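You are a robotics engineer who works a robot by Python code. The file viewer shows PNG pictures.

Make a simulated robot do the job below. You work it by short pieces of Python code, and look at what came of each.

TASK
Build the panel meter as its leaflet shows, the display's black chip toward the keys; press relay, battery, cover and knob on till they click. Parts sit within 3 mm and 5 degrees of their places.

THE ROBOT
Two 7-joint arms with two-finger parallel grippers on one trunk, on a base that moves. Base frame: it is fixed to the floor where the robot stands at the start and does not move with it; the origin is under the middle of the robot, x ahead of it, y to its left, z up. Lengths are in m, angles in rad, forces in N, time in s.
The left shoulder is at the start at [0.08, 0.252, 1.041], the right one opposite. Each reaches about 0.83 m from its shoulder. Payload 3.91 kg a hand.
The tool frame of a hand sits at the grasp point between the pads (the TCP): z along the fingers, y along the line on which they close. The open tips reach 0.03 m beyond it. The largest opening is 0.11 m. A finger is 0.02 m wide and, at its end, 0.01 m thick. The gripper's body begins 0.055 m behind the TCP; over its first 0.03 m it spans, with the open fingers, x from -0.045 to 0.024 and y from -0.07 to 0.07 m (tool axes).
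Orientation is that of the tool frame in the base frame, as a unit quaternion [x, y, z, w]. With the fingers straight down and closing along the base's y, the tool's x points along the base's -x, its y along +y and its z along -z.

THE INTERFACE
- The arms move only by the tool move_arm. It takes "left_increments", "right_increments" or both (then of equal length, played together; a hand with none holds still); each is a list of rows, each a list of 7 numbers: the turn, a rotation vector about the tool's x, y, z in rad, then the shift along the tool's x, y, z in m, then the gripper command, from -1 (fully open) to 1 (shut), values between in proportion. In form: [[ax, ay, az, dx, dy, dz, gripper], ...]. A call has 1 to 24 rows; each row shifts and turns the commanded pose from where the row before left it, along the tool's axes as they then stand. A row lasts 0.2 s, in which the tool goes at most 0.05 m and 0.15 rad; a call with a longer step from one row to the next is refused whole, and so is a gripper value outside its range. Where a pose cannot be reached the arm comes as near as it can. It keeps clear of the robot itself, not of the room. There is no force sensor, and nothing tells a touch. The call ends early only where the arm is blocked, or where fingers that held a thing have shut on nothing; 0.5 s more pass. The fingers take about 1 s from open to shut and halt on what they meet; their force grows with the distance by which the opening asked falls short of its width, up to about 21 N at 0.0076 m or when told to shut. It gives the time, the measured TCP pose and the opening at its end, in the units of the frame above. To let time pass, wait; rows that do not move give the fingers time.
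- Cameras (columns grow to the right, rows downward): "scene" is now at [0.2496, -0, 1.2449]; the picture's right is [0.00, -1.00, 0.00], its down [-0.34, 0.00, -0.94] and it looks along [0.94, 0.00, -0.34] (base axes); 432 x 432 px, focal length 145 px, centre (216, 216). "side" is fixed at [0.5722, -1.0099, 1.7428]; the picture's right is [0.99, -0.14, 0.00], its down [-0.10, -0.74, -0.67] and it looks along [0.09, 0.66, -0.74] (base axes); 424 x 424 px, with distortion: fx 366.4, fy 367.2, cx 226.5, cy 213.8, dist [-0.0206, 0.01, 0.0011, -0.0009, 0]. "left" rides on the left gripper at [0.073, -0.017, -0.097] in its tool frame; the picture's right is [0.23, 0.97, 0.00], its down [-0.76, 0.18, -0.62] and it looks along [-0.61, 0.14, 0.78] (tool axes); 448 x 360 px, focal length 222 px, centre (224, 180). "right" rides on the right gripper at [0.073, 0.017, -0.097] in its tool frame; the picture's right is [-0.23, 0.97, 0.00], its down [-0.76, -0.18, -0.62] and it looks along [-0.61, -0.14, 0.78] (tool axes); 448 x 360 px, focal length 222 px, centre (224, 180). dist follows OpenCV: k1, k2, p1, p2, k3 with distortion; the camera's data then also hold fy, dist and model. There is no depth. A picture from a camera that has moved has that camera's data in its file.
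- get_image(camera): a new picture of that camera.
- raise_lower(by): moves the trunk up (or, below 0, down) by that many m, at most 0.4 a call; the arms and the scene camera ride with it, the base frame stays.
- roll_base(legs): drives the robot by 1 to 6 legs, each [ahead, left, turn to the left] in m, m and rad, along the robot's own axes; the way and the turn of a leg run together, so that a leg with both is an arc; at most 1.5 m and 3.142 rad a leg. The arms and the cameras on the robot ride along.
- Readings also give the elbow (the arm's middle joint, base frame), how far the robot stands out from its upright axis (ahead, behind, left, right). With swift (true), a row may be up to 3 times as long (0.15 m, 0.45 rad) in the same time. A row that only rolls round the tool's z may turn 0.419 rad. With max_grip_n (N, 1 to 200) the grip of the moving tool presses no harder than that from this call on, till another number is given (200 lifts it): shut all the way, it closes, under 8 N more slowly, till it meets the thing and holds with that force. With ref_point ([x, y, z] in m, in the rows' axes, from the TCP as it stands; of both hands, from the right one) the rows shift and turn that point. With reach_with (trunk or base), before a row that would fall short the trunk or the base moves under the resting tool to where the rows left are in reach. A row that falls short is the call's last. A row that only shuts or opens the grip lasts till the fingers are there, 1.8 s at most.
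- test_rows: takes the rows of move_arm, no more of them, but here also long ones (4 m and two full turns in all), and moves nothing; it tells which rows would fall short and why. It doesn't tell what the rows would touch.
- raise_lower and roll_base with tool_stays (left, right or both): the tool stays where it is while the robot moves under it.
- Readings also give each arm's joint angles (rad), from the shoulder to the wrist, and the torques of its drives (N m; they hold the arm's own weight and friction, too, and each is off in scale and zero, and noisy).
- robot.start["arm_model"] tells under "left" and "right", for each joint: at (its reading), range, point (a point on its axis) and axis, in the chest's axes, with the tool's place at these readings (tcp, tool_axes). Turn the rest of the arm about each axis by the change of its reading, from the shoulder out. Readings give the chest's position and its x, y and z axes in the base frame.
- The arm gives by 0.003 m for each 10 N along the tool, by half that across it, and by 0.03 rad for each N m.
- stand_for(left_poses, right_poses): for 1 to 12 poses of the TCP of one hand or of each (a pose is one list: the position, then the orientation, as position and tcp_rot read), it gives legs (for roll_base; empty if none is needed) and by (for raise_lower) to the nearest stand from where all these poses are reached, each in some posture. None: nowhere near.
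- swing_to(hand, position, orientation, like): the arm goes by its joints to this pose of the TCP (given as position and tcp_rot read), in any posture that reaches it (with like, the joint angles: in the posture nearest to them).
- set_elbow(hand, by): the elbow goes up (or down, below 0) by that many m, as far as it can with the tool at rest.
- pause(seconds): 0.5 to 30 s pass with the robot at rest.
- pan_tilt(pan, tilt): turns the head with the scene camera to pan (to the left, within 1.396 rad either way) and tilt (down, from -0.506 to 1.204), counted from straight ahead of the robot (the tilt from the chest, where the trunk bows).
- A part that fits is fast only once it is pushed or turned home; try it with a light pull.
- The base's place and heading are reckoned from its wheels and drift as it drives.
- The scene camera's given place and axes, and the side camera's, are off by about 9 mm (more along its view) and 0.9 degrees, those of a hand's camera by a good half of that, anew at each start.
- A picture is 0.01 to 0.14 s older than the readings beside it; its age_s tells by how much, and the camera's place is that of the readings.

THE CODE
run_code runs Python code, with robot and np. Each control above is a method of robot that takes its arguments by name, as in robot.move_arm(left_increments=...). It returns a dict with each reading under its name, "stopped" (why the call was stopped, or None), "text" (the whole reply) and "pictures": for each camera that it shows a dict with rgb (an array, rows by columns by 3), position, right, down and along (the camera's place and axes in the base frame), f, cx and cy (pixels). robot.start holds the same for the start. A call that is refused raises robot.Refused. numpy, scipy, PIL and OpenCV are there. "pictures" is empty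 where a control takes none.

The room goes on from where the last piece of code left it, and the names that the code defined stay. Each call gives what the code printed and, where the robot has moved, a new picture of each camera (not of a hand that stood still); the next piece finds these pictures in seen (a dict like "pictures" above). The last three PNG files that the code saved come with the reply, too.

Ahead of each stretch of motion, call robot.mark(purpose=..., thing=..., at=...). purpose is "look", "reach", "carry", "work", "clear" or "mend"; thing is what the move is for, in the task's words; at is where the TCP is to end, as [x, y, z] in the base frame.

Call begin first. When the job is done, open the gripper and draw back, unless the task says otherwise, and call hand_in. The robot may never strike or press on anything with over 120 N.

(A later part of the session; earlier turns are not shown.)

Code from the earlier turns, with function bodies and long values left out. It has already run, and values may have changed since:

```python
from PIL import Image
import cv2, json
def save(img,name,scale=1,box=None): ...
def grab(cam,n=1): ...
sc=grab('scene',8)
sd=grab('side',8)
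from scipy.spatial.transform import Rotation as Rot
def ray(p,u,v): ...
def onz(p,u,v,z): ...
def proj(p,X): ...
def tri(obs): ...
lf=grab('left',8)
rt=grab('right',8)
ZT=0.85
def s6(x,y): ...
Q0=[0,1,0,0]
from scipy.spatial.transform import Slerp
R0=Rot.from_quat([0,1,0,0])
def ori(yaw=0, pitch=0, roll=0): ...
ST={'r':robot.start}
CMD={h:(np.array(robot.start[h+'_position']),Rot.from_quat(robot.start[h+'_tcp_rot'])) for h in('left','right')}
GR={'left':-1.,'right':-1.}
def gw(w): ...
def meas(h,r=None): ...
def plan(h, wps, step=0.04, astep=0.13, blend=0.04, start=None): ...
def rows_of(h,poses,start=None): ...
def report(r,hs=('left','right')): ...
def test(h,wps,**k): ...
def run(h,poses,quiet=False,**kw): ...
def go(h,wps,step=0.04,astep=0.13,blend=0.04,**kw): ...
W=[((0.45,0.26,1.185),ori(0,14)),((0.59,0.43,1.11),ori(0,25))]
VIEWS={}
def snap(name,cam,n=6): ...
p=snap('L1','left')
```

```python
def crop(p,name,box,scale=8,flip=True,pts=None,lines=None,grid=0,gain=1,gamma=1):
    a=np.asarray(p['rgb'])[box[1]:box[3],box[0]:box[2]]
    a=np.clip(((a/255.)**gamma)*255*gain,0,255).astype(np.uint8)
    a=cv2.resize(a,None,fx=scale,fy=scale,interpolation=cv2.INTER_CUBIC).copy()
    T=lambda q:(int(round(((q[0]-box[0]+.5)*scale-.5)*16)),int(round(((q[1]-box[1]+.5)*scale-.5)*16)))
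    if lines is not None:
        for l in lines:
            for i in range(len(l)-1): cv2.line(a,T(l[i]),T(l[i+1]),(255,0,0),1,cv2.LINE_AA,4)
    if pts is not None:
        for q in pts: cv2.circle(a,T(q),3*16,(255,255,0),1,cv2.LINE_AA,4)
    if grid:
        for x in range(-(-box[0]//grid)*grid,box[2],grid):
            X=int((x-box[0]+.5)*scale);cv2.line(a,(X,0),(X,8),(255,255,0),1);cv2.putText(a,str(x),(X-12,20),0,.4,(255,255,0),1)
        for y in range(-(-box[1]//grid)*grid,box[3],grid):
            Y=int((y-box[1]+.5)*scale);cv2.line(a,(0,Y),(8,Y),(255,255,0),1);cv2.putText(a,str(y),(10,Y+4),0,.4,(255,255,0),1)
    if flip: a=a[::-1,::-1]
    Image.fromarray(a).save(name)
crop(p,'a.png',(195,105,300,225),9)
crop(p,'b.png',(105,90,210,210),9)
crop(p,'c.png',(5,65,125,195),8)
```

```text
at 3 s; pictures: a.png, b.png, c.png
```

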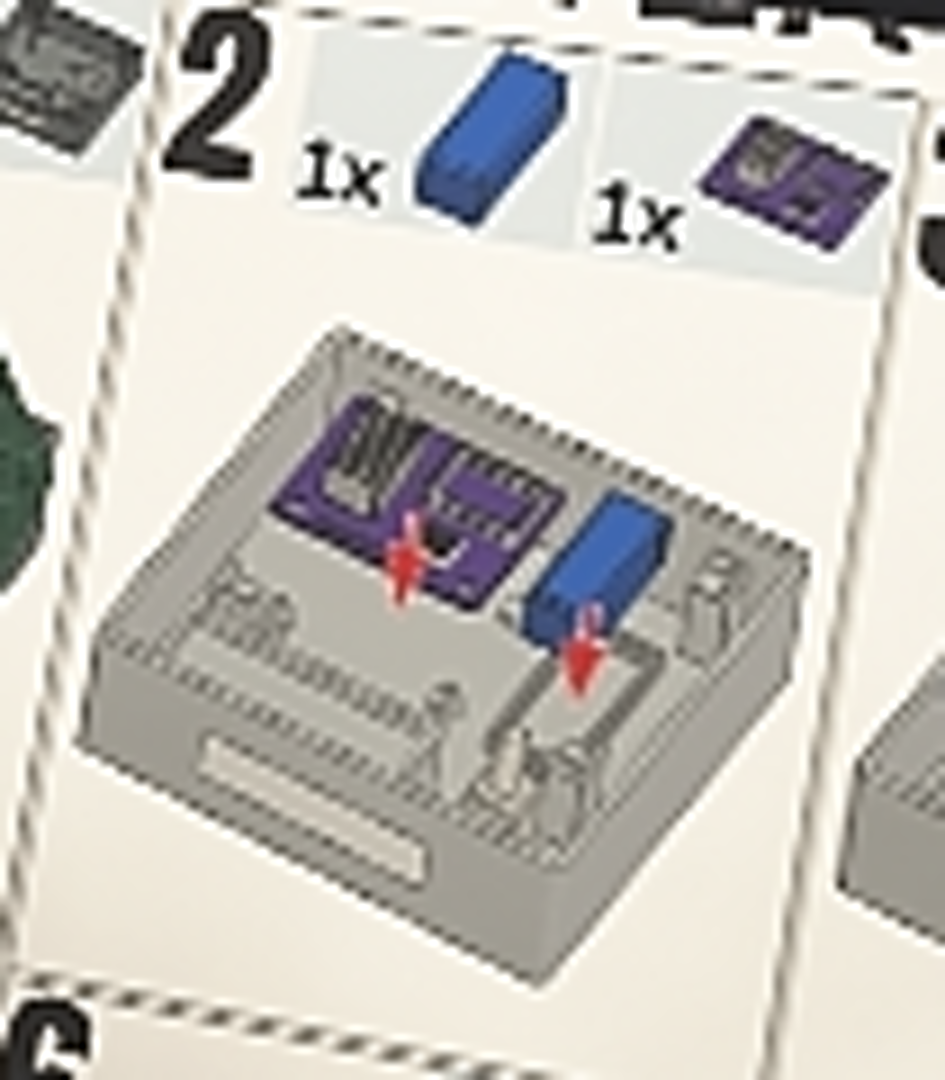

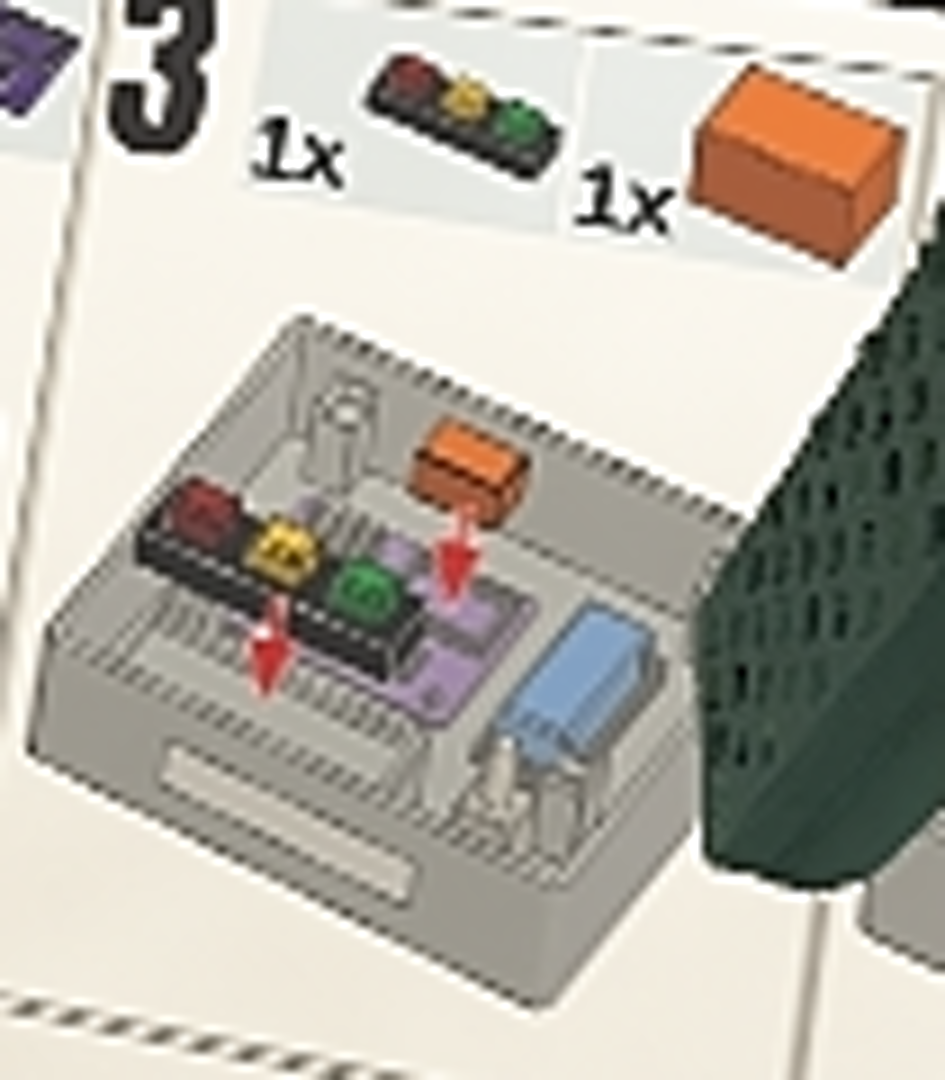

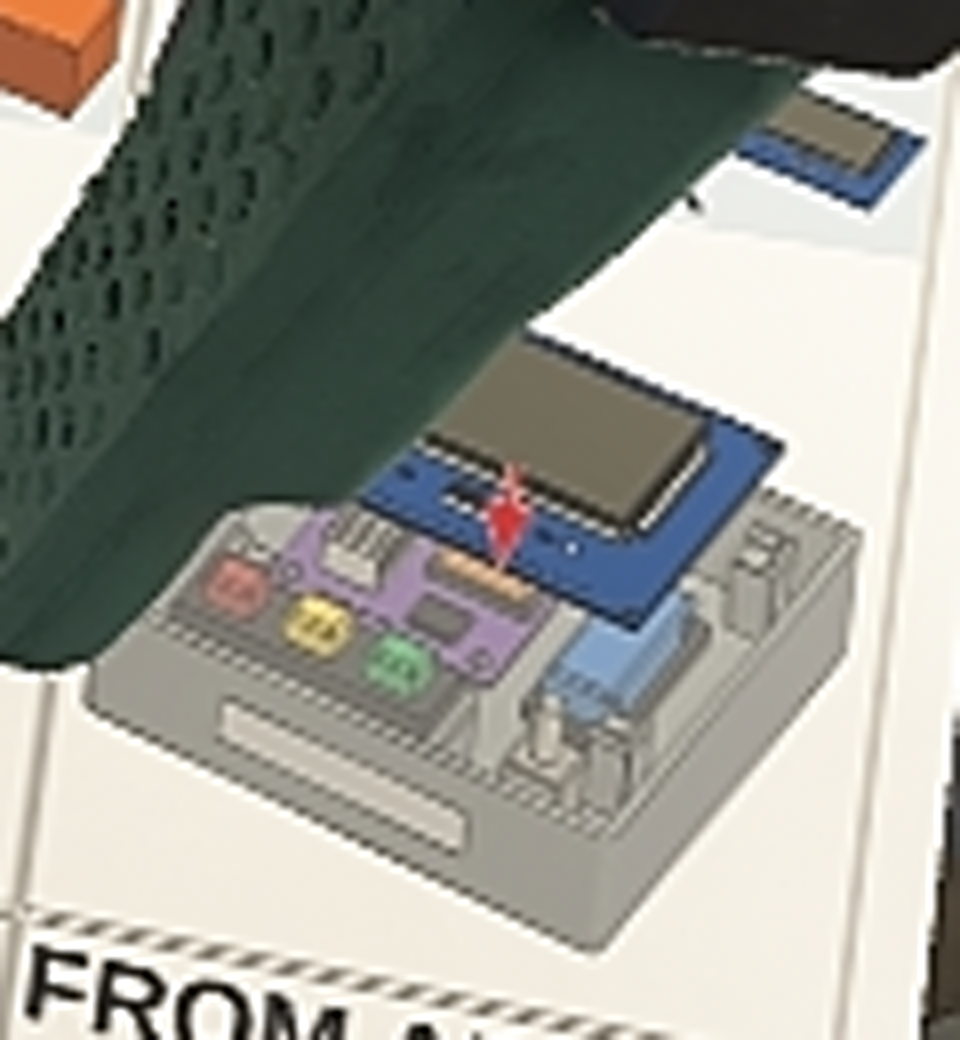

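```python
W=[((0.51,0.49,0.99),ori(0,0))]
print(test('left',W))
r=go('left',W)
p=snap('L2','left');snap('S2','scene');snap('D2','side')
save(p['rgb'][:250][::-1,::-1],'a.png',3.2)
```

```text
every row is in reach
t 4.7 stopped None base [-0.0027, -0.001, -0.005] chest [0.0632, -0.0012, 1.0528]
left [0.5115 0.4895 0.9902] err mm [ 1.5 -0.5  0.2] rot err deg [-0.11  0.23  0.11] w 0.1101 
  elbow [0.2265, 0.5506, 1.0827] q [2.424, 1.194, -1.513, 1.489, -1.492, 1.887, -2.831] 
  tau [13.01, -4.7, 7.38, -1.02, -0.1, 0.2, -0.04]
at 5 s; pictures: scene, left, side, a.png
```

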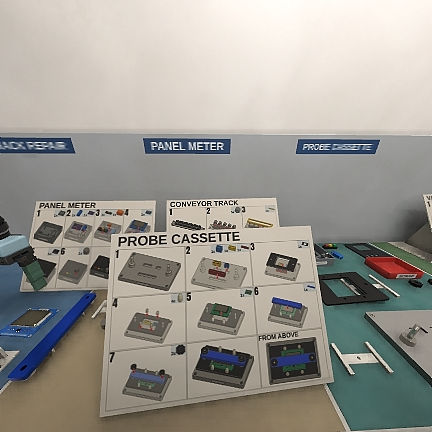

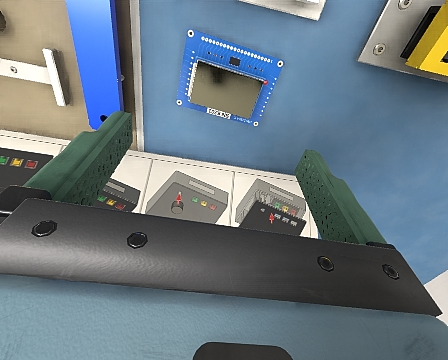

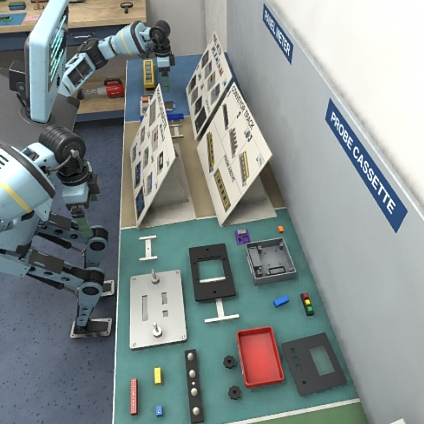

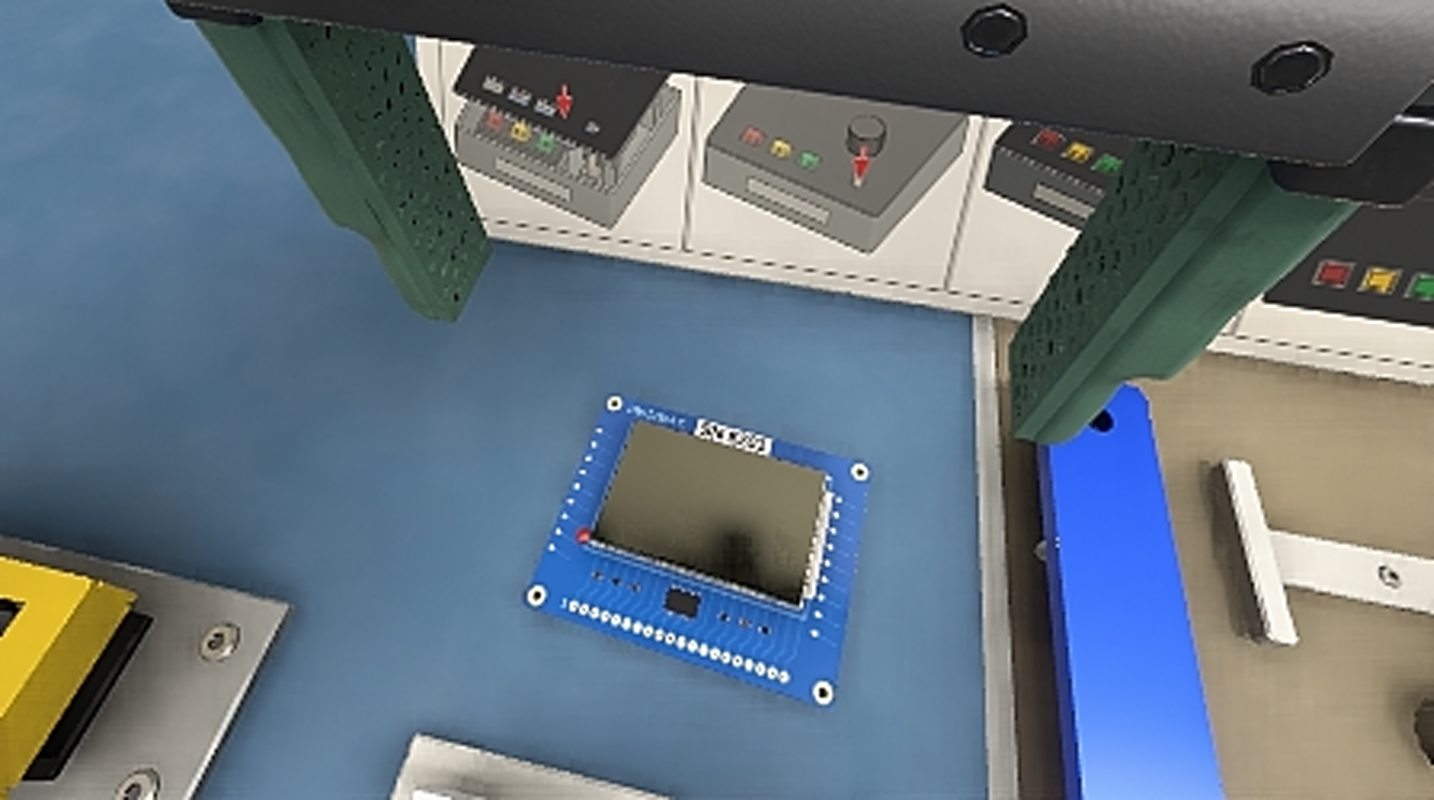

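```python
crop(p,'a.png',(168,20,293,135),9,flip=False,grid=10)
crop(p,'b.png',(60,100,150,210),10,flip=False,grid=10,gamma=0.6)
crop(p,'c.png',(280,140,400,250),9,flip=False,grid=10,gamma=0.6)
for y in(-.055,.055):
    for x in(-.01,.01):
        print(x,y,proj(p,p['tcp']+p['R'].apply([x,y,.03])))
for k in('L1','L2'):
    v=VIEWS[k];print(v['R'].inv().apply(v['position']-v['tcp']),v['R'].inv().apply([v['right'],v['down'],v['along']]))
```

```text
-0.01 -0.055 [[137.8253 146.8689]]
0.01 -0.055 [[137.4581 118.1757]]
-0.01 0.055 [[295.3197 176.9209]]
0.01 0.055 [[307.9755 153.7212]]
[ 0.0723 -0.0165 -0.0963] [[ 0.2275  0.9737  0.0004]
 [-0.7611  0.1782 -0.6236]
 [-0.6074  0.1416  0.7817]]
[ 0.0737 -0.017  -0.0961] [[ 0.225   0.9744 -0.0008]
 [-0.7618  0.1753 -0.6236]
 [-0.6076  0.1409  0.7816]]
at 5 s; pictures: a.png, b.png, c.png
```

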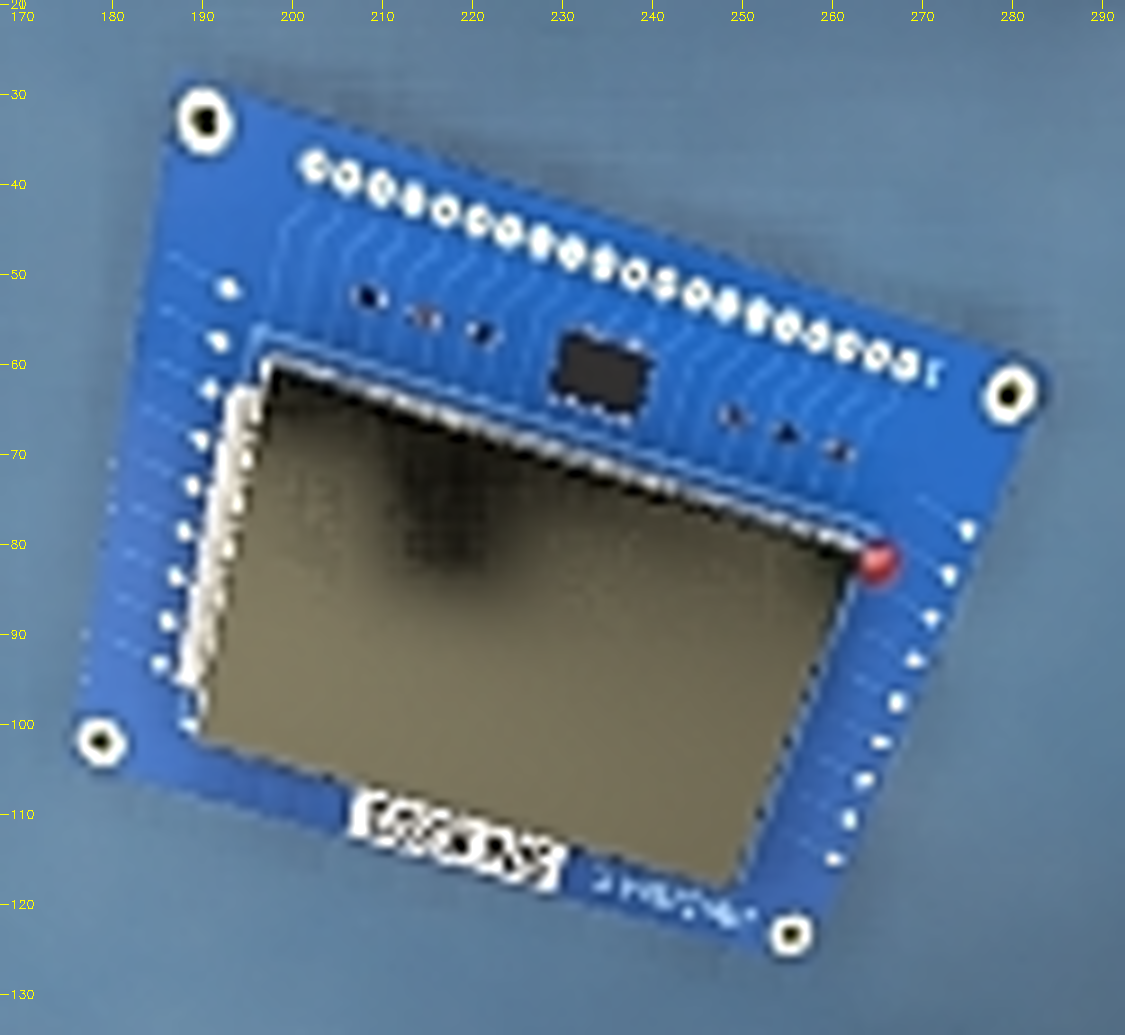

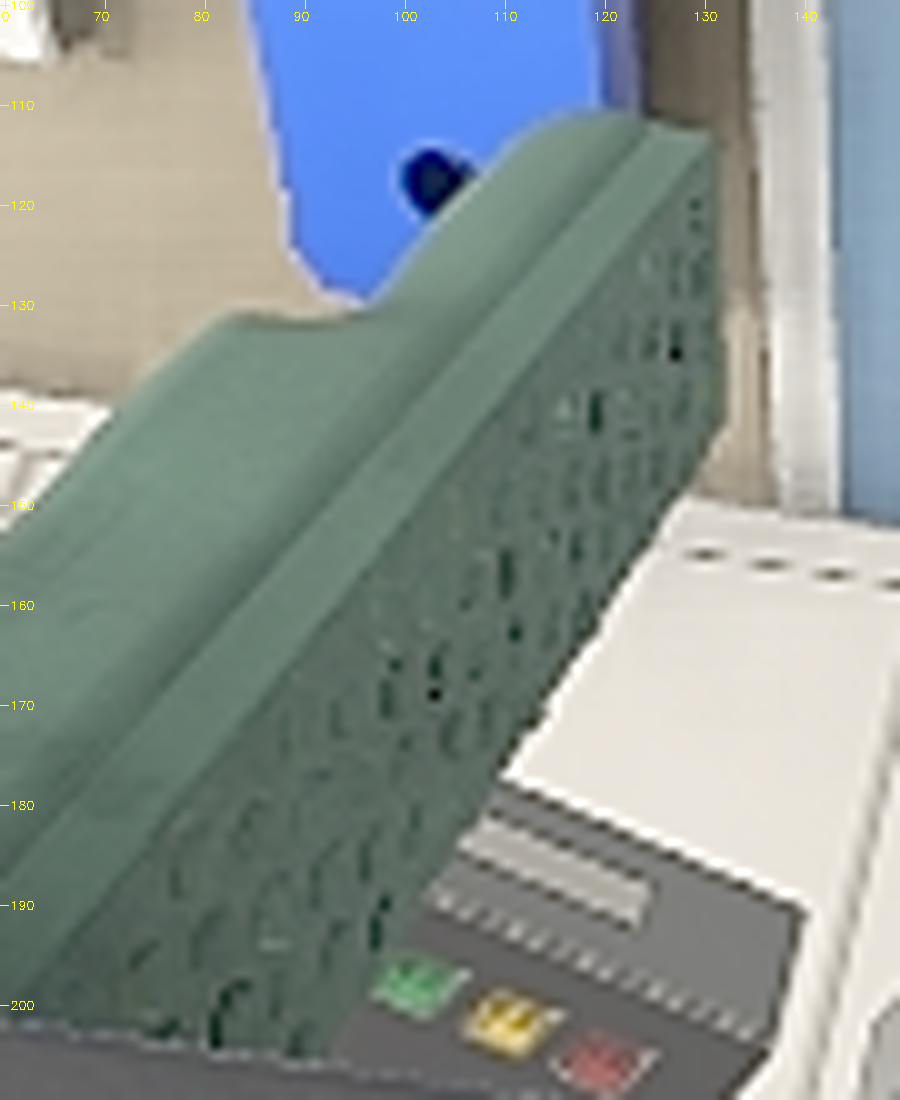

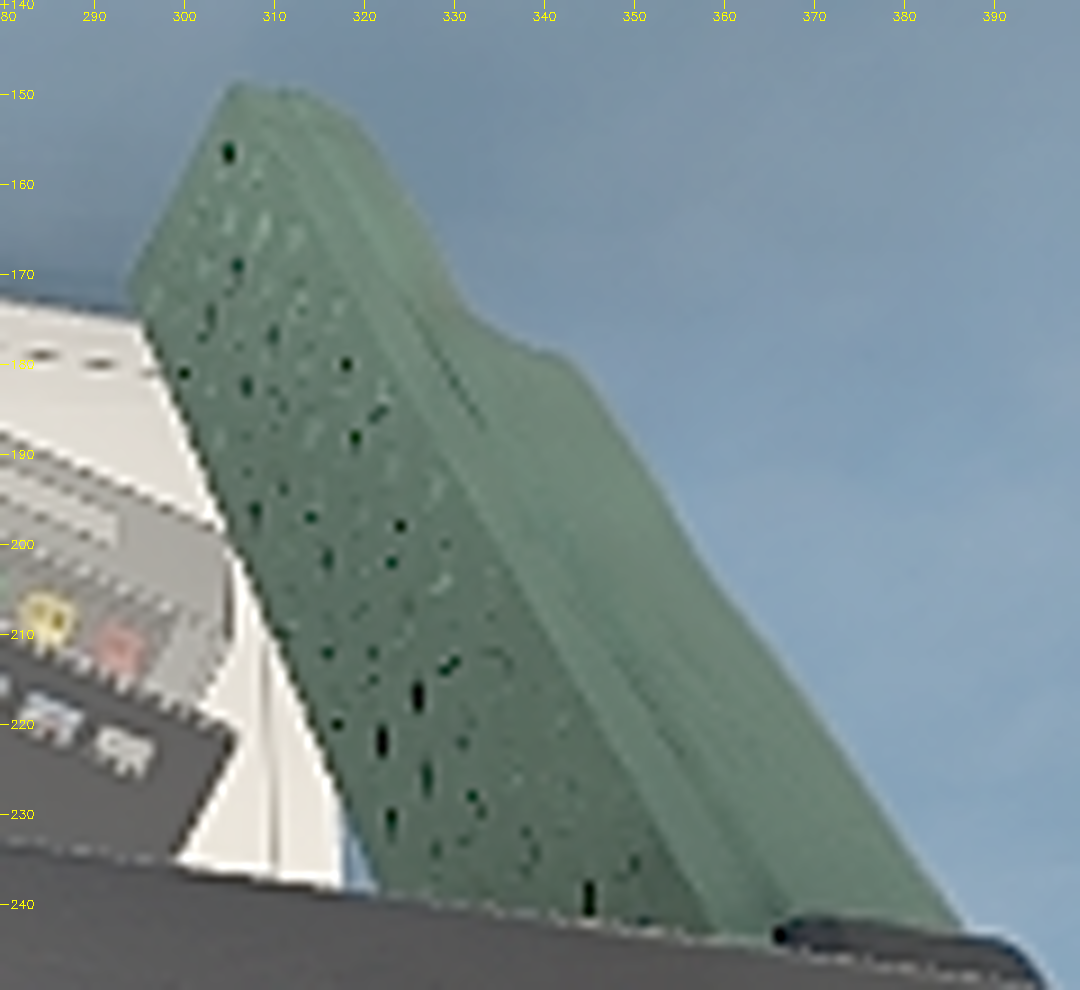

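```python
from scipy.optimize import least_squares
def mount(h):
    s=1 if h=='left' else -1
    c=np.array([0.073,-0.017*s,-0.097]);a=np.array([-0.073,0.017*s,0.094]);a/=np.linalg.norm(a)
    r_=np.array([0.017*s,0.073,0]);r_/=np.linalg.norm(r_);d=np.cross(a,r_)
    return c,np.stack([r_,d,a],1)
def toolpose(p):
    c,M=mount(p['cam'])
    C=Rot.from_matrix(np.stack([p['right'],p['down'],p['along']],1))
    R=C*Rot.from_matrix(M).inv()
    return np.array(p['position'])-R.apply(c),R
CAL={'left':np.zeros(6),'right':np.zeros(6)}
def camat(h,t,R,cal=None):
    cal=CAL[h] if cal is None else cal
    c,M=mount(h);M=R.as_matrix()@Rot.from_rotvec(cal[3:6]).as_matrix()@M
    return dict(position=t+R.apply(c+cal[:3]),right=M[:,0],down=M[:,1],along=M[:,2],f=222.*(1+(cal[6] if len(cal)>6 else 0)),cx=223.5,cy=179.5,cam=h)
def cc(p,cal=None,d=None):
    if isinstance(p,str):p=VIEWS[p]
    t,R=toolpose(p)
    if d is not None: t=t+d[:3];R=Rot.from_rotvec(d[3:])*R
    q=camat(p['cam'],t,R,cal);q['rgb']=p['rgb'];return q
def ct(p,cal=None):
    if isinstance(p,str):p=VIEWS[p]
    q=camat(p['cam'],np.zeros(3),Rot.identity(),cal);q['rgb']=p['rgb'];return q
lf['cam']='left';rt['cam']='right';VIEWS['L0']=lf;VIEWS['R0']=rt
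for h,v in(('left',lf),('right',rt)):
    v['tcp'],v['R']=meas(h,robot.start);v['cmd']=(v['tcp'],v['R']);v['w']=.11;v['q']=robot.start[h+'_joint angles']
def perr(k):
    v=VIEWS[k];t,R=toolpose(v)
    print(k,t,'cam-cmd',(t-v['cmd'][0])*1e3,np.degrees((R*v['cmd'][1].inv()).as_rotvec()),'read-cam',(v['tcp']-t)*1e3,np.degrees((v['R']*R.inv()).as_rotvec()))
for k in('R0','L0','L1','L2'):perr(k)
def px(box,s,pts): return np.array(pts,float)/s+np.array(box[:2])-.5+.5/s
FT={'left':[([.01,-.055,.03],(131,113)),([-.01,-.055,.03],(132,142)),([.01,.055,.03],(305.6,148.4)),([-.01,.055,.03],(293.7,171))]}
def res(c):
    q=ct('L2',c)
    return np.r_[np.concatenate([(proj(q,X)[0]-u)/.5 for X,u in FT['left']]),c[:3]/.004,c[3:]/.006]
s=least_squares(res,np.zeros(6),x_scale=.001);print(s.x,s.fun);CAL['left']=s.x
q=cc('L2')
H2=px((168,20),9,[(205,120),(1009,394),(791,934),(101,741)])
X=np.array([onz(q,*u,ZT+.002) for u in H2]);print(X,X.mean(0),[np.linalg.norm(X[i]-X[(i+1)%4]) for i in range(4)])
print(np.degrees(np.arctan2(*(X[1]-X[0]+X[2]-X[3])[[0,1]])),np.degrees(np.arctan2(*(X[3]-X[0]+X[2]-X[1])[[1,0]])))
C2=px((168,20),9,[(272,364),(862,556),(733,890),(199,735)])
X=np.array([onz(q,*u,ZT+.007) for u in C2]);print(X,X.mean(0),[np.linalg.norm(X[i]-X[(i+1)%4]) for i in range(4)])
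H0=px((368,100),9,[(508,531),(0,0),(565,780),(318,715)])
for i in(0,2,3): print(tri([(cc('L0'),*H0[i]),(q,*H2[i])]))
```

```text
R0 [ 0.3131 -0.354   1.0951] cam-cmd [-1.0596  0.8421 -0.1015] [ 0.0646 -0.0921 -0.1672] read-cam [ 1.0596 -0.8421  0.1015] [-0.0646  0.0921  0.1672]
L0 [ 0.3592 -0.0566  1.1872] cam-cmd [-1.9864 -0.5137 -0.4248] [-0.0043  0.2117  0.0734] read-cam [1.9864 0.5137 0.4248] [ 0.0043 -0.2117 -0.0734]
L1 [0.5918 0.4301 1.1075] cam-cmd [ 1.7714  0.0623 -2.5146] [-0.1495  0.3802  0.0065] read-cam [-0.9714 -0.5623  0.3146] [ 0.0375  0.0221 -0.0315]
L2 [0.5108 0.4894 0.9893] cam-cmd [ 0.8227 -0.6068 -0.7014] [-0.0658  0.2218  0.0038] read-cam [0.6773 0.1068 0.9014] [-0.0486  0.0074  0.1109]
[-0.0021  0.0028  0.0017 -0.0058 -0.0023  0.0085] [ 0.1788 -1.0146  0.4087  0.4095  0.3657 -0.9799 -1.0176  1.8639 -0.5368  0.6981  0.4139 -0.9649 -0.3844  1.4186]
[[0.4667 0.4525 0.852 ]
 [0.4724 0.5382 0.852 ]
 [0.5352 0.5343 0.852 ]
 [0.5297 0.4484 0.852 ]] [0.501  0.4933 0.852 ] [np.float64(0.08586038362519668), np.float64(0.06296964000651693), np.float64(0.08601679523376668), np.float64(0.0631312257716065)]
3.6999869207180676 -3.626938439756391
[[0.4854 0.4623 0.857 ]
 [0.49   0.5272 0.857 ]
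 [0.5293 0.5245 0.857 ]
 [0.5247 0.4598 0.857 ]] [0.5074 0.4935 0.857 ] [np.float64(0.06503687964427372), np.float64(0.039420809208034854), np.float64(0.06485409673090956), np.float64(0.039341178707128395)]
(array([0.4658, 0.4525, 0.8486]), [0.0013, 0.0013])
(array([0.5352, 0.5352, 0.8484]), [0.0014, 0.0014])
(array([0.5297, 0.4482, 0.8486]), [0.0013, 0.0013])
at 5 s; pictures: none, as the robot has not moved
```

```python
robot.mark(purpose='reach',thing='display',at=[0.505,0.4935,0.883])
r=go('left',[((0.505,0.4937,0.915),ori(-3.65,0),gw(0.08))],step=0.025)
p=snap('L3','left');snap('S3','scene');snap('D3','side');perr('L3')
crop(p,'a.png',(110,20,330,220),5,flip=False,grid=10)
```

```text
t 5.8 stopped None base [-0.0027, -0.001, -0.005] chest [0.0632, -0.0009, 1.0528]
left [0.5049 0.4939 0.9145] err mm [-0.1  0.2 -0.5] rot err deg [0.12 0.23 0.1 ] w 0.0801 
  elbow [0.2092, 0.5584, 1.0585] q [2.278, 1.262, -1.539, 1.58, -1.532, 1.724, -2.883] 
  tau [11.37, -2.59, 7.58, -0.54, -0.1, 0.04, -0.1]
L3 [0.505  0.4919 0.9134] cam-cmd [ 0.0278 -1.8292 -1.5645] [ 0.1142  0.3026 -0.032 ] read-cam [-0.1278  2.0292  1.0645] [ 0.0079 -0.0775  0.1307]
at 6 s; pictures: scene, left, side, a.png
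```

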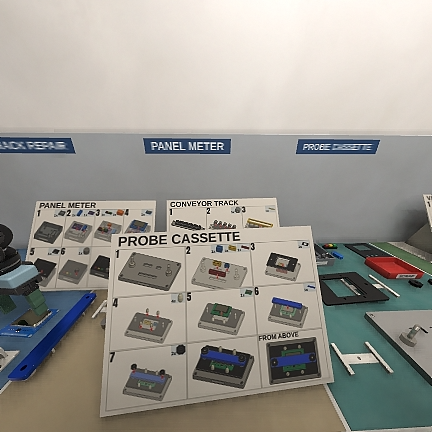

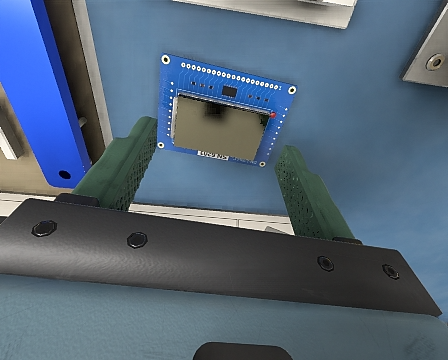

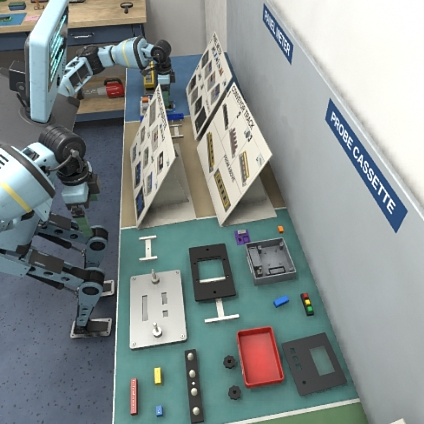

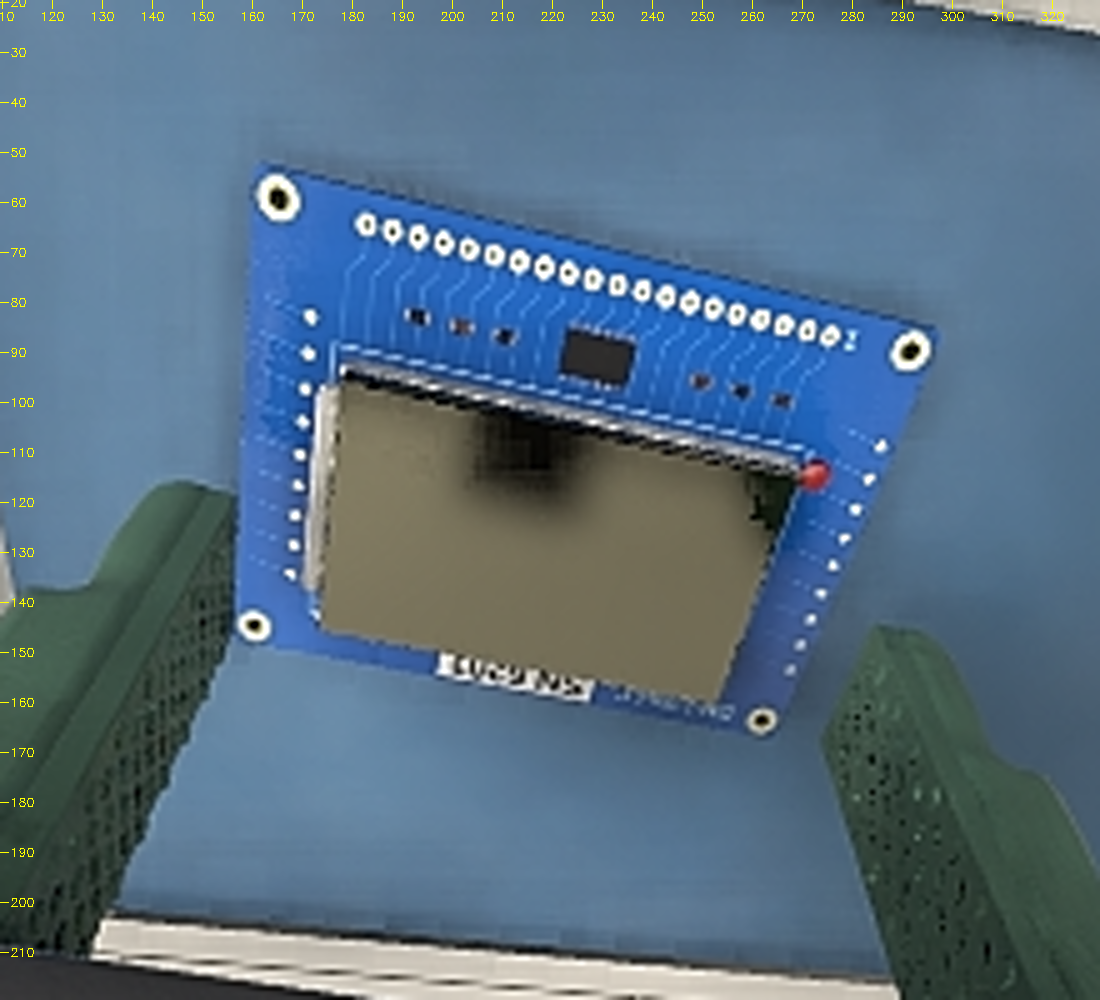

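```python
print(r['pictures']['left']['position'],VIEWS['L3']['position'],seen['left']['position'],robot.get_image(camera='left')['pictures']['left']['position'])
AM=robot.start['arm_model']
def fk(h,q,r=None,all=False):
    m=AM[h];Rm=np.eye(3);t=np.zeros(3);pts=[]
    for i in range(7):
        a=np.array(m['axis'][i]);a=a/np.linalg.norm(a);pt=np.array(m['point'][i])
        pts.append(Rm@pt+t)
        Ri=Rot.from_rotvec(a*(q[i]-m['at'][i])).as_matrix()
        t=t+Rm@(pt-Ri@pt);Rm=Rm@Ri
    r=r or ST['r'];C=np.array(r['chest axes']).T;c=np.array(r['chest position'])
    T=C@(Rm@np.array(m['tcp'])+t)+c;RR=Rot.from_matrix(C@Rm@np.array(m['tool_axes']).T)
    return (T,RR,np.array(pts)@C.T+c) if all else (T,RR)
for k in('L0','L1','L2','L3'):
    v=VIEWS[k];T,RR=fk('left',v['q']);t,R=toolpose(v)
    print(k,'fk-cmd',(T-v['cmd'][0])*1e3,np.degrees((RR*v['cmd'][1].inv()).as_rotvec()),'read-fk',(v['tcp']-T)*1e3,'cam-fk',(t-T)*1e3)
print(r['chest axes'],r['chest position'])
for k in('S1','S2','S3'):print(VIEWS[k]['position'],VIEWS[k]['along'])
crop(p,'a.png',(150,45,230,155),10,flip=False,grid=10)
crop(p,'b.png',(230,75,310,180),10,flip=False,grid=10)
```

```text
Traceback (most recent call last):
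  File "code12", line 2, in <module>
    print(r['pictures']['left']['position'],VIEWS['L3']['position'],seen['left']['position'],robot.get_image(camera='left')['pictures']['left']['position'])
          ~~~~~~~~~~~~~^^^^^^^^
KeyError: 'left'
at 6 s; pictures: none, as the robot has not moved
```

```python
print(VIEWS['L3']['position'],seen['left']['position'],robot.get_image(camera='left')['pictures']['left']['position'])
AM=robot.start['arm_model']
def fk(h,q,r=None,all=False):
    m=AM[h];Rm=np.eye(3);t=np.zeros(3);pts=[]
    for i in range(7):
        a=np.array(m['axis'][i]);a=a/np.linalg.norm(a);pt=np.array(m['point'][i])
        pts.append(Rm@pt+t)
        Ri=Rot.from_rotvec(a*(q[i]-m['at'][i])).as_matrix()
        t=t+Rm@(pt-Ri@pt);Rm=Rm@Ri
    r=r or ST['r'];C=np.array(r['chest axes']).T;c=np.array(r['chest position'])
    T=C@(Rm@np.array(m['tcp'])+t)+c;RR=Rot.from_matrix(C@Rm@np.array(m['tool_axes']).T)
    return (T,RR,np.array(pts)@C.T+c) if all else (T,RR)
for k in('L0','L1','L2','L3'):
    v=VIEWS[k];T,RR=fk('left',v['q']);t,R=toolpose(v)
    print(k,'fk-cmd',(T-v['cmd'][0])*1e3,np.degrees((RR*v['cmd'][1].inv()).as_rotvec()),'read-fk',(v['tcp']-T)*1e3,'cam-fk',(t-T)*1e3)
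print(r['chest axes'],r['chest position'])
for k in('S1','S2','S3'):print(VIEWS[k]['position'],VIEWS[k]['along'])
crop(p,'a.png',(150,45,230,155),10,flip=False,grid=10)
crop(p,'b.png',(230,75,310,180),10,flip=False,grid=10)
```

```text
[0.4316 0.4794 1.0108] [0.4316 0.4794 1.0108] [0.4316 0.4794 1.0108]
L0 fk-cmd [-0.3908 -0.6611  0.1043] [-0.0835  0.0628 -0.0689] read-fk [ 0.3908  0.6611 -0.1043] cam-fk [-1.5955  0.1473 -0.5291]
L1 fk-cmd [ 1.3308 -0.8529 -0.3764] [-0.1612  0.3445  0.0229] read-fk [-0.5308  0.3529 -1.8236] cam-fk [ 0.4406  0.9153 -2.1382]
L2 fk-cmd [ 0.5682 -1.229   0.32  ] [-0.0926  0.1518 -0.0092] read-fk [ 0.9318  0.729  -0.12  ] cam-fk [ 0.2545  0.6223 -1.0214]
L3 fk-cmd [ 0.2108 -1.8941 -0.0192] [0.0927 0.2703 0.046 ] read-fk [-0.3108  2.0941 -0.4808] cam-fk [-0.183   0.0649 -1.5453]
[[0.8339, -0.0001, -0.5519], [0.0, 1.0, -0.0001], [0.5519, 0.0001, 0.8339]] [0.0632, -0.0009, 1.0528]
[ 0.2496 -0.0003  1.2442] [ 0.9394  0.     -0.3427]
[ 0.2498 -0.0002  1.2443] [ 0.9394  0.     -0.3429]
[0.2497 0.0002 1.2443] [ 0.9394  0.     -0.3429]
at 6 s; pictures: a.png, b.png
```

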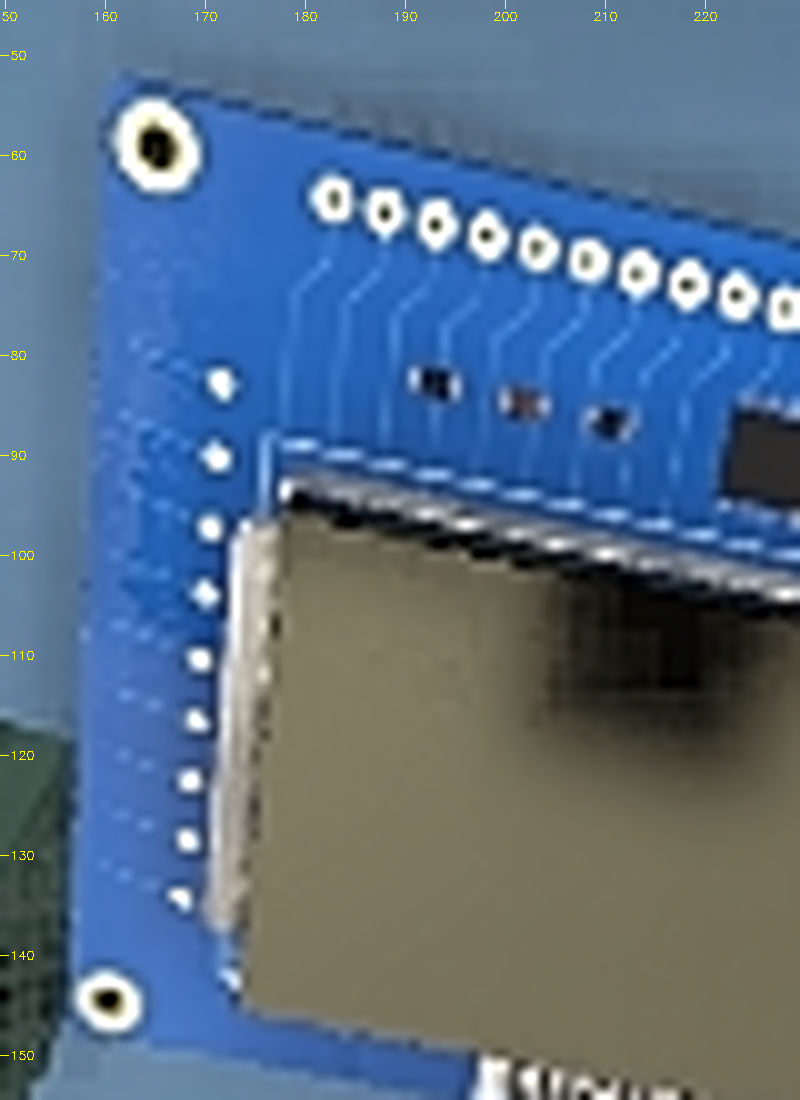

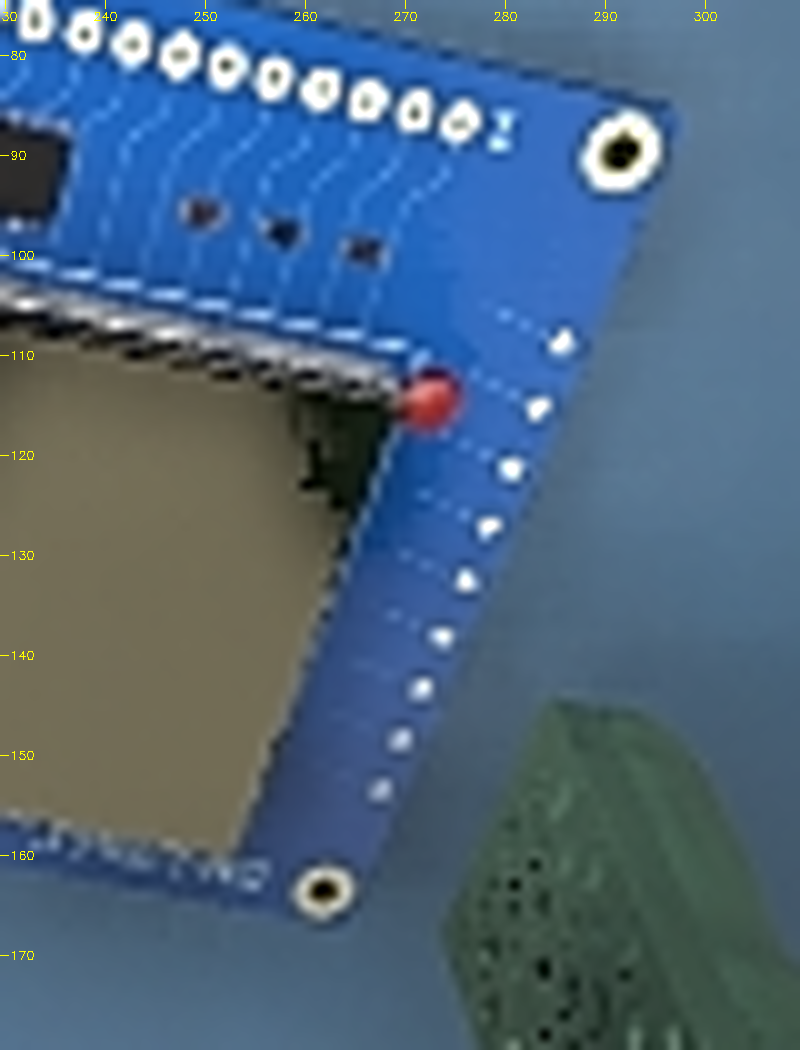

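```python
def ring(p,u,rad):
    a=np.asarray(p['rgb'],float)[:,:,0];u=np.array(u,float)
    Z=8;x0,y0=int(u[0]-rad-3),int(u[1]-rad-3);n=int(2*rad+7)
    b=cv2.resize(a[y0:y0+n,x0:x0+n],None,fx=Z,fy=Z,interpolation=cv2.INTER_CUBIC)
    m=(b>(b.max()*.55+np.median(b)*.4)).astype(np.uint8)
    cs,_=cv2.findContours(m,cv2.RETR_EXTERNAL,cv2.CHAIN_APPROX_NONE);c=max(cs,key=cv2.contourArea)
    e=cv2.fitEllipse(c)[0];return px((x0,y0),Z,e)
H3=np.array([px((150,45),10,(157,147)),px((230,75),10,(620,152)),px((230,75),10,(323,891)),px((150,45),10,(108,1001))])
H3r=np.array([ring(VIEWS['L3'],u,4) for u in H3]);H2r=np.array([ring(VIEWS['L2'],u,3) for u in H2]);print(H3r-H3,H2r-H2)
C3=np.array([px((150,45),10,(283,510)),px((230,75),10,(398,407)),px((230,75),10,(231,853)),px((150,45),10,(240,1007))])
FT['left']+=[([.01,.04,.03],px((230,75),10,(550,698))),([-.01,.04,.03],px((230,75),10,(440,930))),([.01,-.04,.03],(156.6,118.4))]
def Rz(a): return Rot.from_euler('z',a).as_matrix()
SG=np.array([[-1,-1],[-1,1],[1,1],[1,-1]])
def rect(cx,cy,z,lx,ly): return np.c_[cx+SG[:,0]*lx/2,cy+SG[:,1]*ly/2,np.full(4,z)]
def res(x):
    c=x[:6];o=x[6:9];Rr=Rz(x[9]);Hm=rect(0,0,0,x[10],x[11])@Rr.T+o;Cm=rect(*x[12:17])@Rr.T+o
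    d=x[17:35].reshape(3,6);out=[c[:3]/.004,c[3:]/.006,(d/np.r_[[.0003]*3,[.001]*3]).ravel()]
    q=ct('L2',c);out+=[(proj(q,X)[0]-u)/.7 for X,u in FT['left']]
    for k,H,C,dd in(('L2',H2r,C2,d[0]),('L3',H3r,C3,d[1])):
        q=cc(k,c,dd);out+=[((proj(q,Hm)-H)/.12).ravel(),((proj(q,Cm)-C)/.4).ravel()]
    out+=[((proj(cc('L0',c,d[2]),Hm)-H0)[[0,2,3]]/.5).ravel()]
    return np.concatenate(out)
x0=np.r_[CAL['left'],.501,.493,.852,-.06,.063,.086,.006,0,.005,.039,.065,np.zeros(18)]
s=least_squares(res,x0,x_scale=.001);sd_=np.sqrt(np.diag(np.linalg.inv(s.jac.T@s.jac)))
print((s.x*1e3).round(2),'\n',(sd_*1e3).round(2),'\n',s.fun.round(1))
```

```text
[[-0.0433 -0.1128]
 [ 0.1472 -0.0123]
 [ 0.0849 -0.0175]
 [ 0.0599  0.0734]] [[-0.0933  0.0575]
 [ 0.1227  0.0075]
 [-0.0181  0.0599]
 [-0.0281  0.0887]]
[ -1.6    3.18   2.09  -4.45  -6.38  11.08 502.2  492.7  849.14 -67.25  63.92  87.04   5.24  -0.05   8.93  38.89  64.26  -0.01  -0.63   0.    -0.85   0.09
  -0.43  -0.04   0.6   -0.06   0.48   0.07   0.46   0.05   0.02   0.05   0.42  -0.29  -0.26] 
 [0.42 0.33 0.48 1.79 2.76 1.82 0.54 0.31 1.16 2.1  0.36 0.49 0.55 0.18 1.33 0.43 0.63 0.24 0.23 0.29 0.94 0.96 0.86 0.25 0.24 0.28 0.95 0.97 0.86 0.3  0.3
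 0.3  0.95 0.98 0.97] 
 [-0.4  0.8  0.5 -0.7 -1.1  1.8 -0.  -2.1  0.  -0.8  0.1 -0.4 -0.1  2.  -0.2  0.5  0.1  0.5  0.2  0.1  0.2  0.4 -0.3 -0.3 -0.1 -0.3  0.2  0.6  0.4 -0.7 -0.5
  1.3 -0.4 -1.1 -0.5  1.   0.8 -0.5 -0.1 -0.1  0.5  0.1 -0.5  0.5 -0.1 -0.6 -0.4  1.  -1.1 -0.3 -0.4 -0.9 -0.2  0.1 -0.4  0.4  0.  -0.3 -0.2  0.   0.8 -0.1
  0.8 -0.9  0.4  0.2  0.8  0.8 -0.4 -0.1 -0.1  0.3  0.1  0.5  0.1  0.3]
at 6 s; pictures: none, as the robot has not moved
```

```python
CAL['left']=s.x[:6].copy();DISP=s.x[10:17].copy()
r=go('left',[((0.505,0.4932,0.8825),ori(-3.85,0.25))],step=0.012)
p=snap('L4','left');perr('L4')
crop(p,'a.png',(110,50,330,230),5,flip=False,grid=10)
```

```text
t 6.7 stopped None base [-0.0027, -0.001, -0.005] chest [0.0631, -0.001, 1.0528]
left [0.5058 0.4916 0.8838] err mm [ 0.8 -1.6  1.3] rot err deg [0.02 0.25 0.18] w 0.0801 
  elbow [0.2058, 0.5637, 1.0491] q [2.217, 1.278, -1.553, 1.602, -1.553, 1.646, -2.88] 
  tau [10.3, -0.95, 7.49, -0.65, -0.11, -0.14, -0.11]
L4 [0.5047 0.4929 0.8832] cam-cmd [-0.2764 -0.2788  0.7473] [0.1017 0.0724 0.245 ] read-cam [ 1.0764 -1.3212  0.5527] [-0.0857  0.1769 -0.0641]
at 7 s; pictures: scene, left, side, a.png
```

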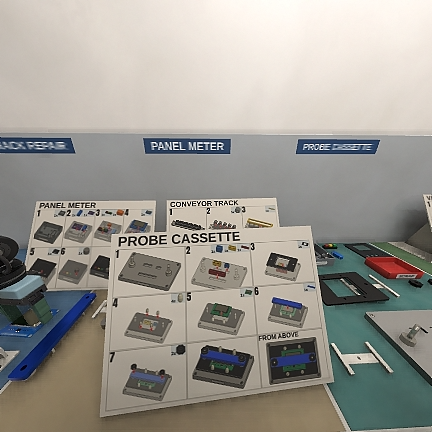

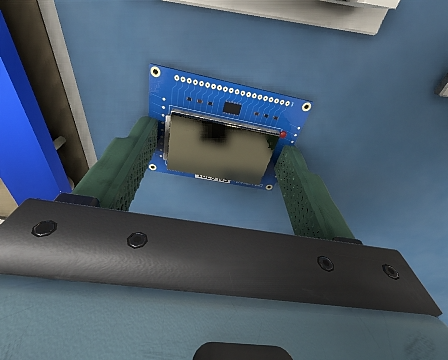

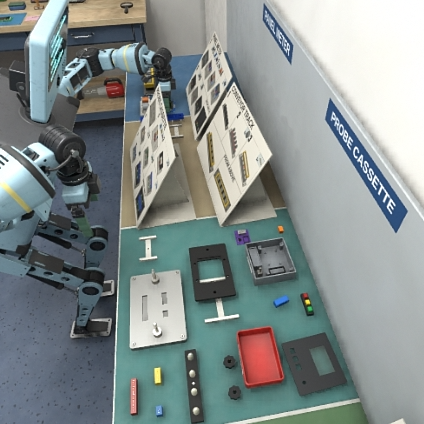

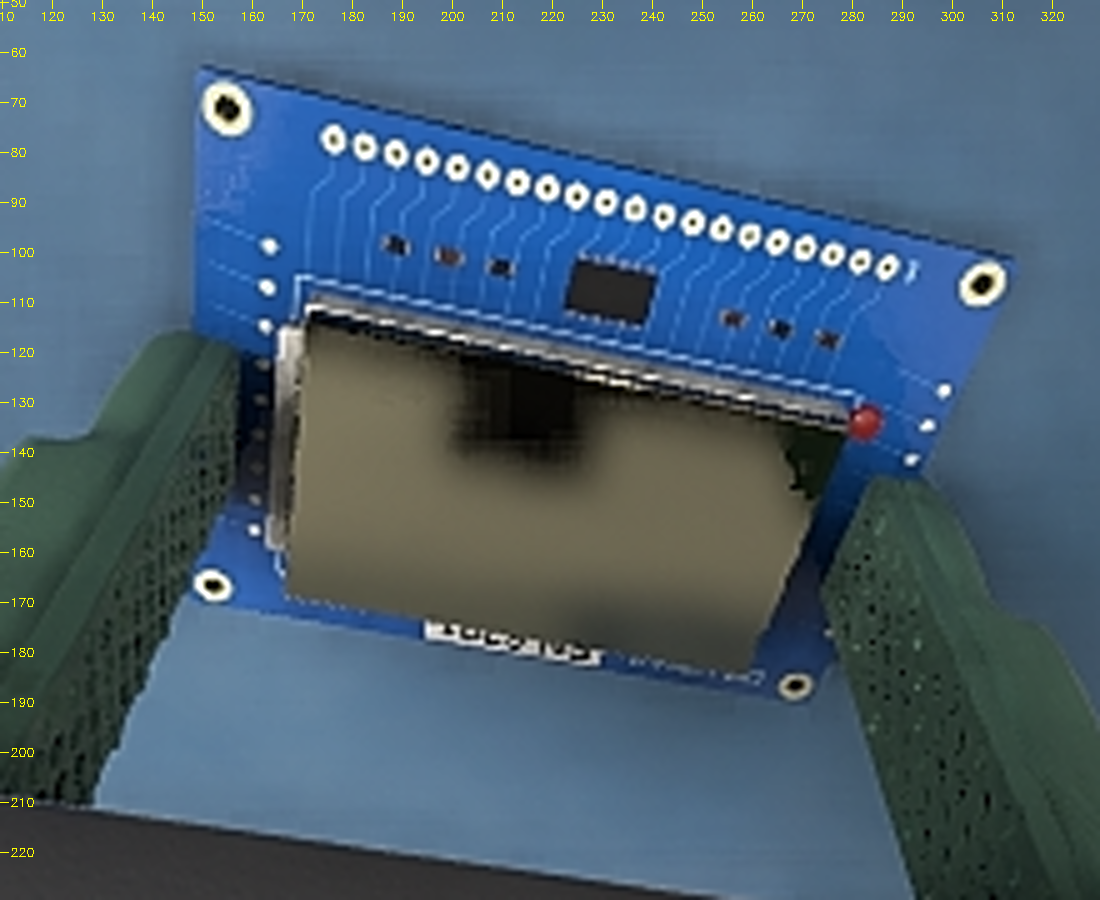

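```python
H4r=np.array([ring(VIEWS['L4'],u,4.5) for u in px((110,50),5,[(227,108),(982,284),(795,685),(213,585)])])
C4=px((110,50),5,[(308,320),(848,434),(746,673),(287,594)])
def res(x):
    c=x[:6];o=x[6:9];Rr=Rz(x[9]);Hm=rect(0,0,0,x[10],x[11])@Rr.T+o;Cm=rect(*x[12:17])@Rr.T+o
    d=x[17:41].reshape(4,6);out=[c[:3]/.004,c[3:]/.006,(d/np.r_[[.0006]*3,[.001]*3]).ravel()]
    q=ct('L2',c);out+=[(proj(q,X)[0]-u)/.7 for X,u in FT['left']]
    for k,H,C,dd in(('L2',H2r,C2,d[0]),('L3',H3r,C3,d[1]),('L4',H4r,C4,d[3])):
        q=cc(k,c,dd);out+=[((proj(q,Hm)-H)/.12).ravel(),((proj(q,Cm)-C)/.4).ravel()]
    out+=[((proj(cc('L0',c,d[2]),Hm)-H0)[[0,2,3]]/.5).ravel()]
    return np.concatenate(out)
x0=np.r_[s.x[:17],np.zeros(24)]
s=least_squares(res,x0,x_scale=.001);sd_=np.sqrt(np.diag(np.linalg.inv(s.jac.T@s.jac)))
print((s.x*1e3).round(2)[:17],'\n',(sd_*1e3).round(2)[:17],'\n',(s.x*1e3).round(2)[17:].reshape(4,6),'\n',s.fun.round(1))
print('tips above pcb',toolpose(VIEWS['L4'])[0][2]+s.x[37]-.03-s.x[8], fk('left',VIEWS['L4']['q'])[0])
```

```text
[ -1.85   2.91   2.03  -6.42  -4.62  10.99 501.8  493.14 850.07 -67.46  63.63  86.71   5.59   0.03   7.93  38.8   64.28] 
 [0.38 0.32 0.46 1.6  2.26 1.93 0.62 0.41 1.2  2.09 0.41 0.55 0.38 0.12 0.75 0.36 0.54] 
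 [[ 0.02 -0.45  0.02 -0.08  0.09 -0.39]
 [-0.13  1.05  0.24  0.1  -0.01  0.54]
 [ 0.22  0.08  0.2   0.36 -0.29 -0.29]
 [-0.11 -0.68 -0.46 -0.22  0.16 -0.16]] 
 [-0.5  0.7  0.5 -1.1 -0.8  1.8  0.  -0.8  0.  -0.1  0.1 -0.4 -0.2  1.8  0.4  0.1 -0.   0.5  0.4  0.1  0.3  0.4 -0.3 -0.3 -0.2 -1.1 -0.8 -0.2  0.2 -0.2 -0.2
 -0.2  0.2  0.7  0.5 -0.8 -0.5  1.3 -0.4 -1.2 -0.4  1.   0.8 -0.4  0.2 -0.1  0.6  0.1 -0.3  0.2 -0.2 -0.5 -0.3  1.4 -1.1  0.  -0.4 -0.8 -0.1  0.2 -0.5  0.4
  0.  -0.3 -0.1  0.   0.3  0.2  1.1 -0.9  0.2  0.   0.8  0.3 -0.2 -0.4 -0.  -0.3  0.1  0.4 -0.4 -0.7  0.3  0.3 -0.1  0.2  0.3 -0.5 -0.1  0.4 -0.6  0.2 -0.2
  0.4 -0.   0.4  0.3  0.3]
tips above pcb 0.002721080900917494 [0.5044 0.492  0.8839]
at 7 s; pictures: none, as the robot has not moved
```

```python
CAL['left']=s.x[:6].copy();DISP=s.x[10:17].copy()
Rg=ori(-3.95,0.25);pg=np.array([0.505,0.4938,0.8812])
r=run('left',[(pg,Rg,gw(0.076)),(pg,Rg,1.0)],max_grip_n=18)
p=snap('L5','left');perr('L5')
crop(p,'a.png',(110,50,330,230),5,flip=False,grid=10)
```

```text
t 7.6 stopped None base [-0.0027, -0.001, -0.005] chest [0.0629, -0.0014, 1.0528]
left [0.5059 0.4918 0.8838] err mm [ 0.9 -2.   2.6] rot err deg [ 0.01  0.02 -0.18] w 0.0684 
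  elbow [0.2058, 0.5637, 1.0491] q [2.215, 1.278, -1.552, 1.599, -1.552, 1.644, -2.892] 
  tau [9.85, -1.05, 6.57, -1.39, -0.3, 0.25, -0.16]
L5 [0.5042 0.4916 0.8829] cam-cmd [-0.7754 -2.189   1.7467] [ 0.0235  0.1369 -0.1778] read-cam [1.6754 0.189  0.8533] [-0.014  -0.1166  0.0001]
at 8 s; pictures: scene, left, side, a.png
```

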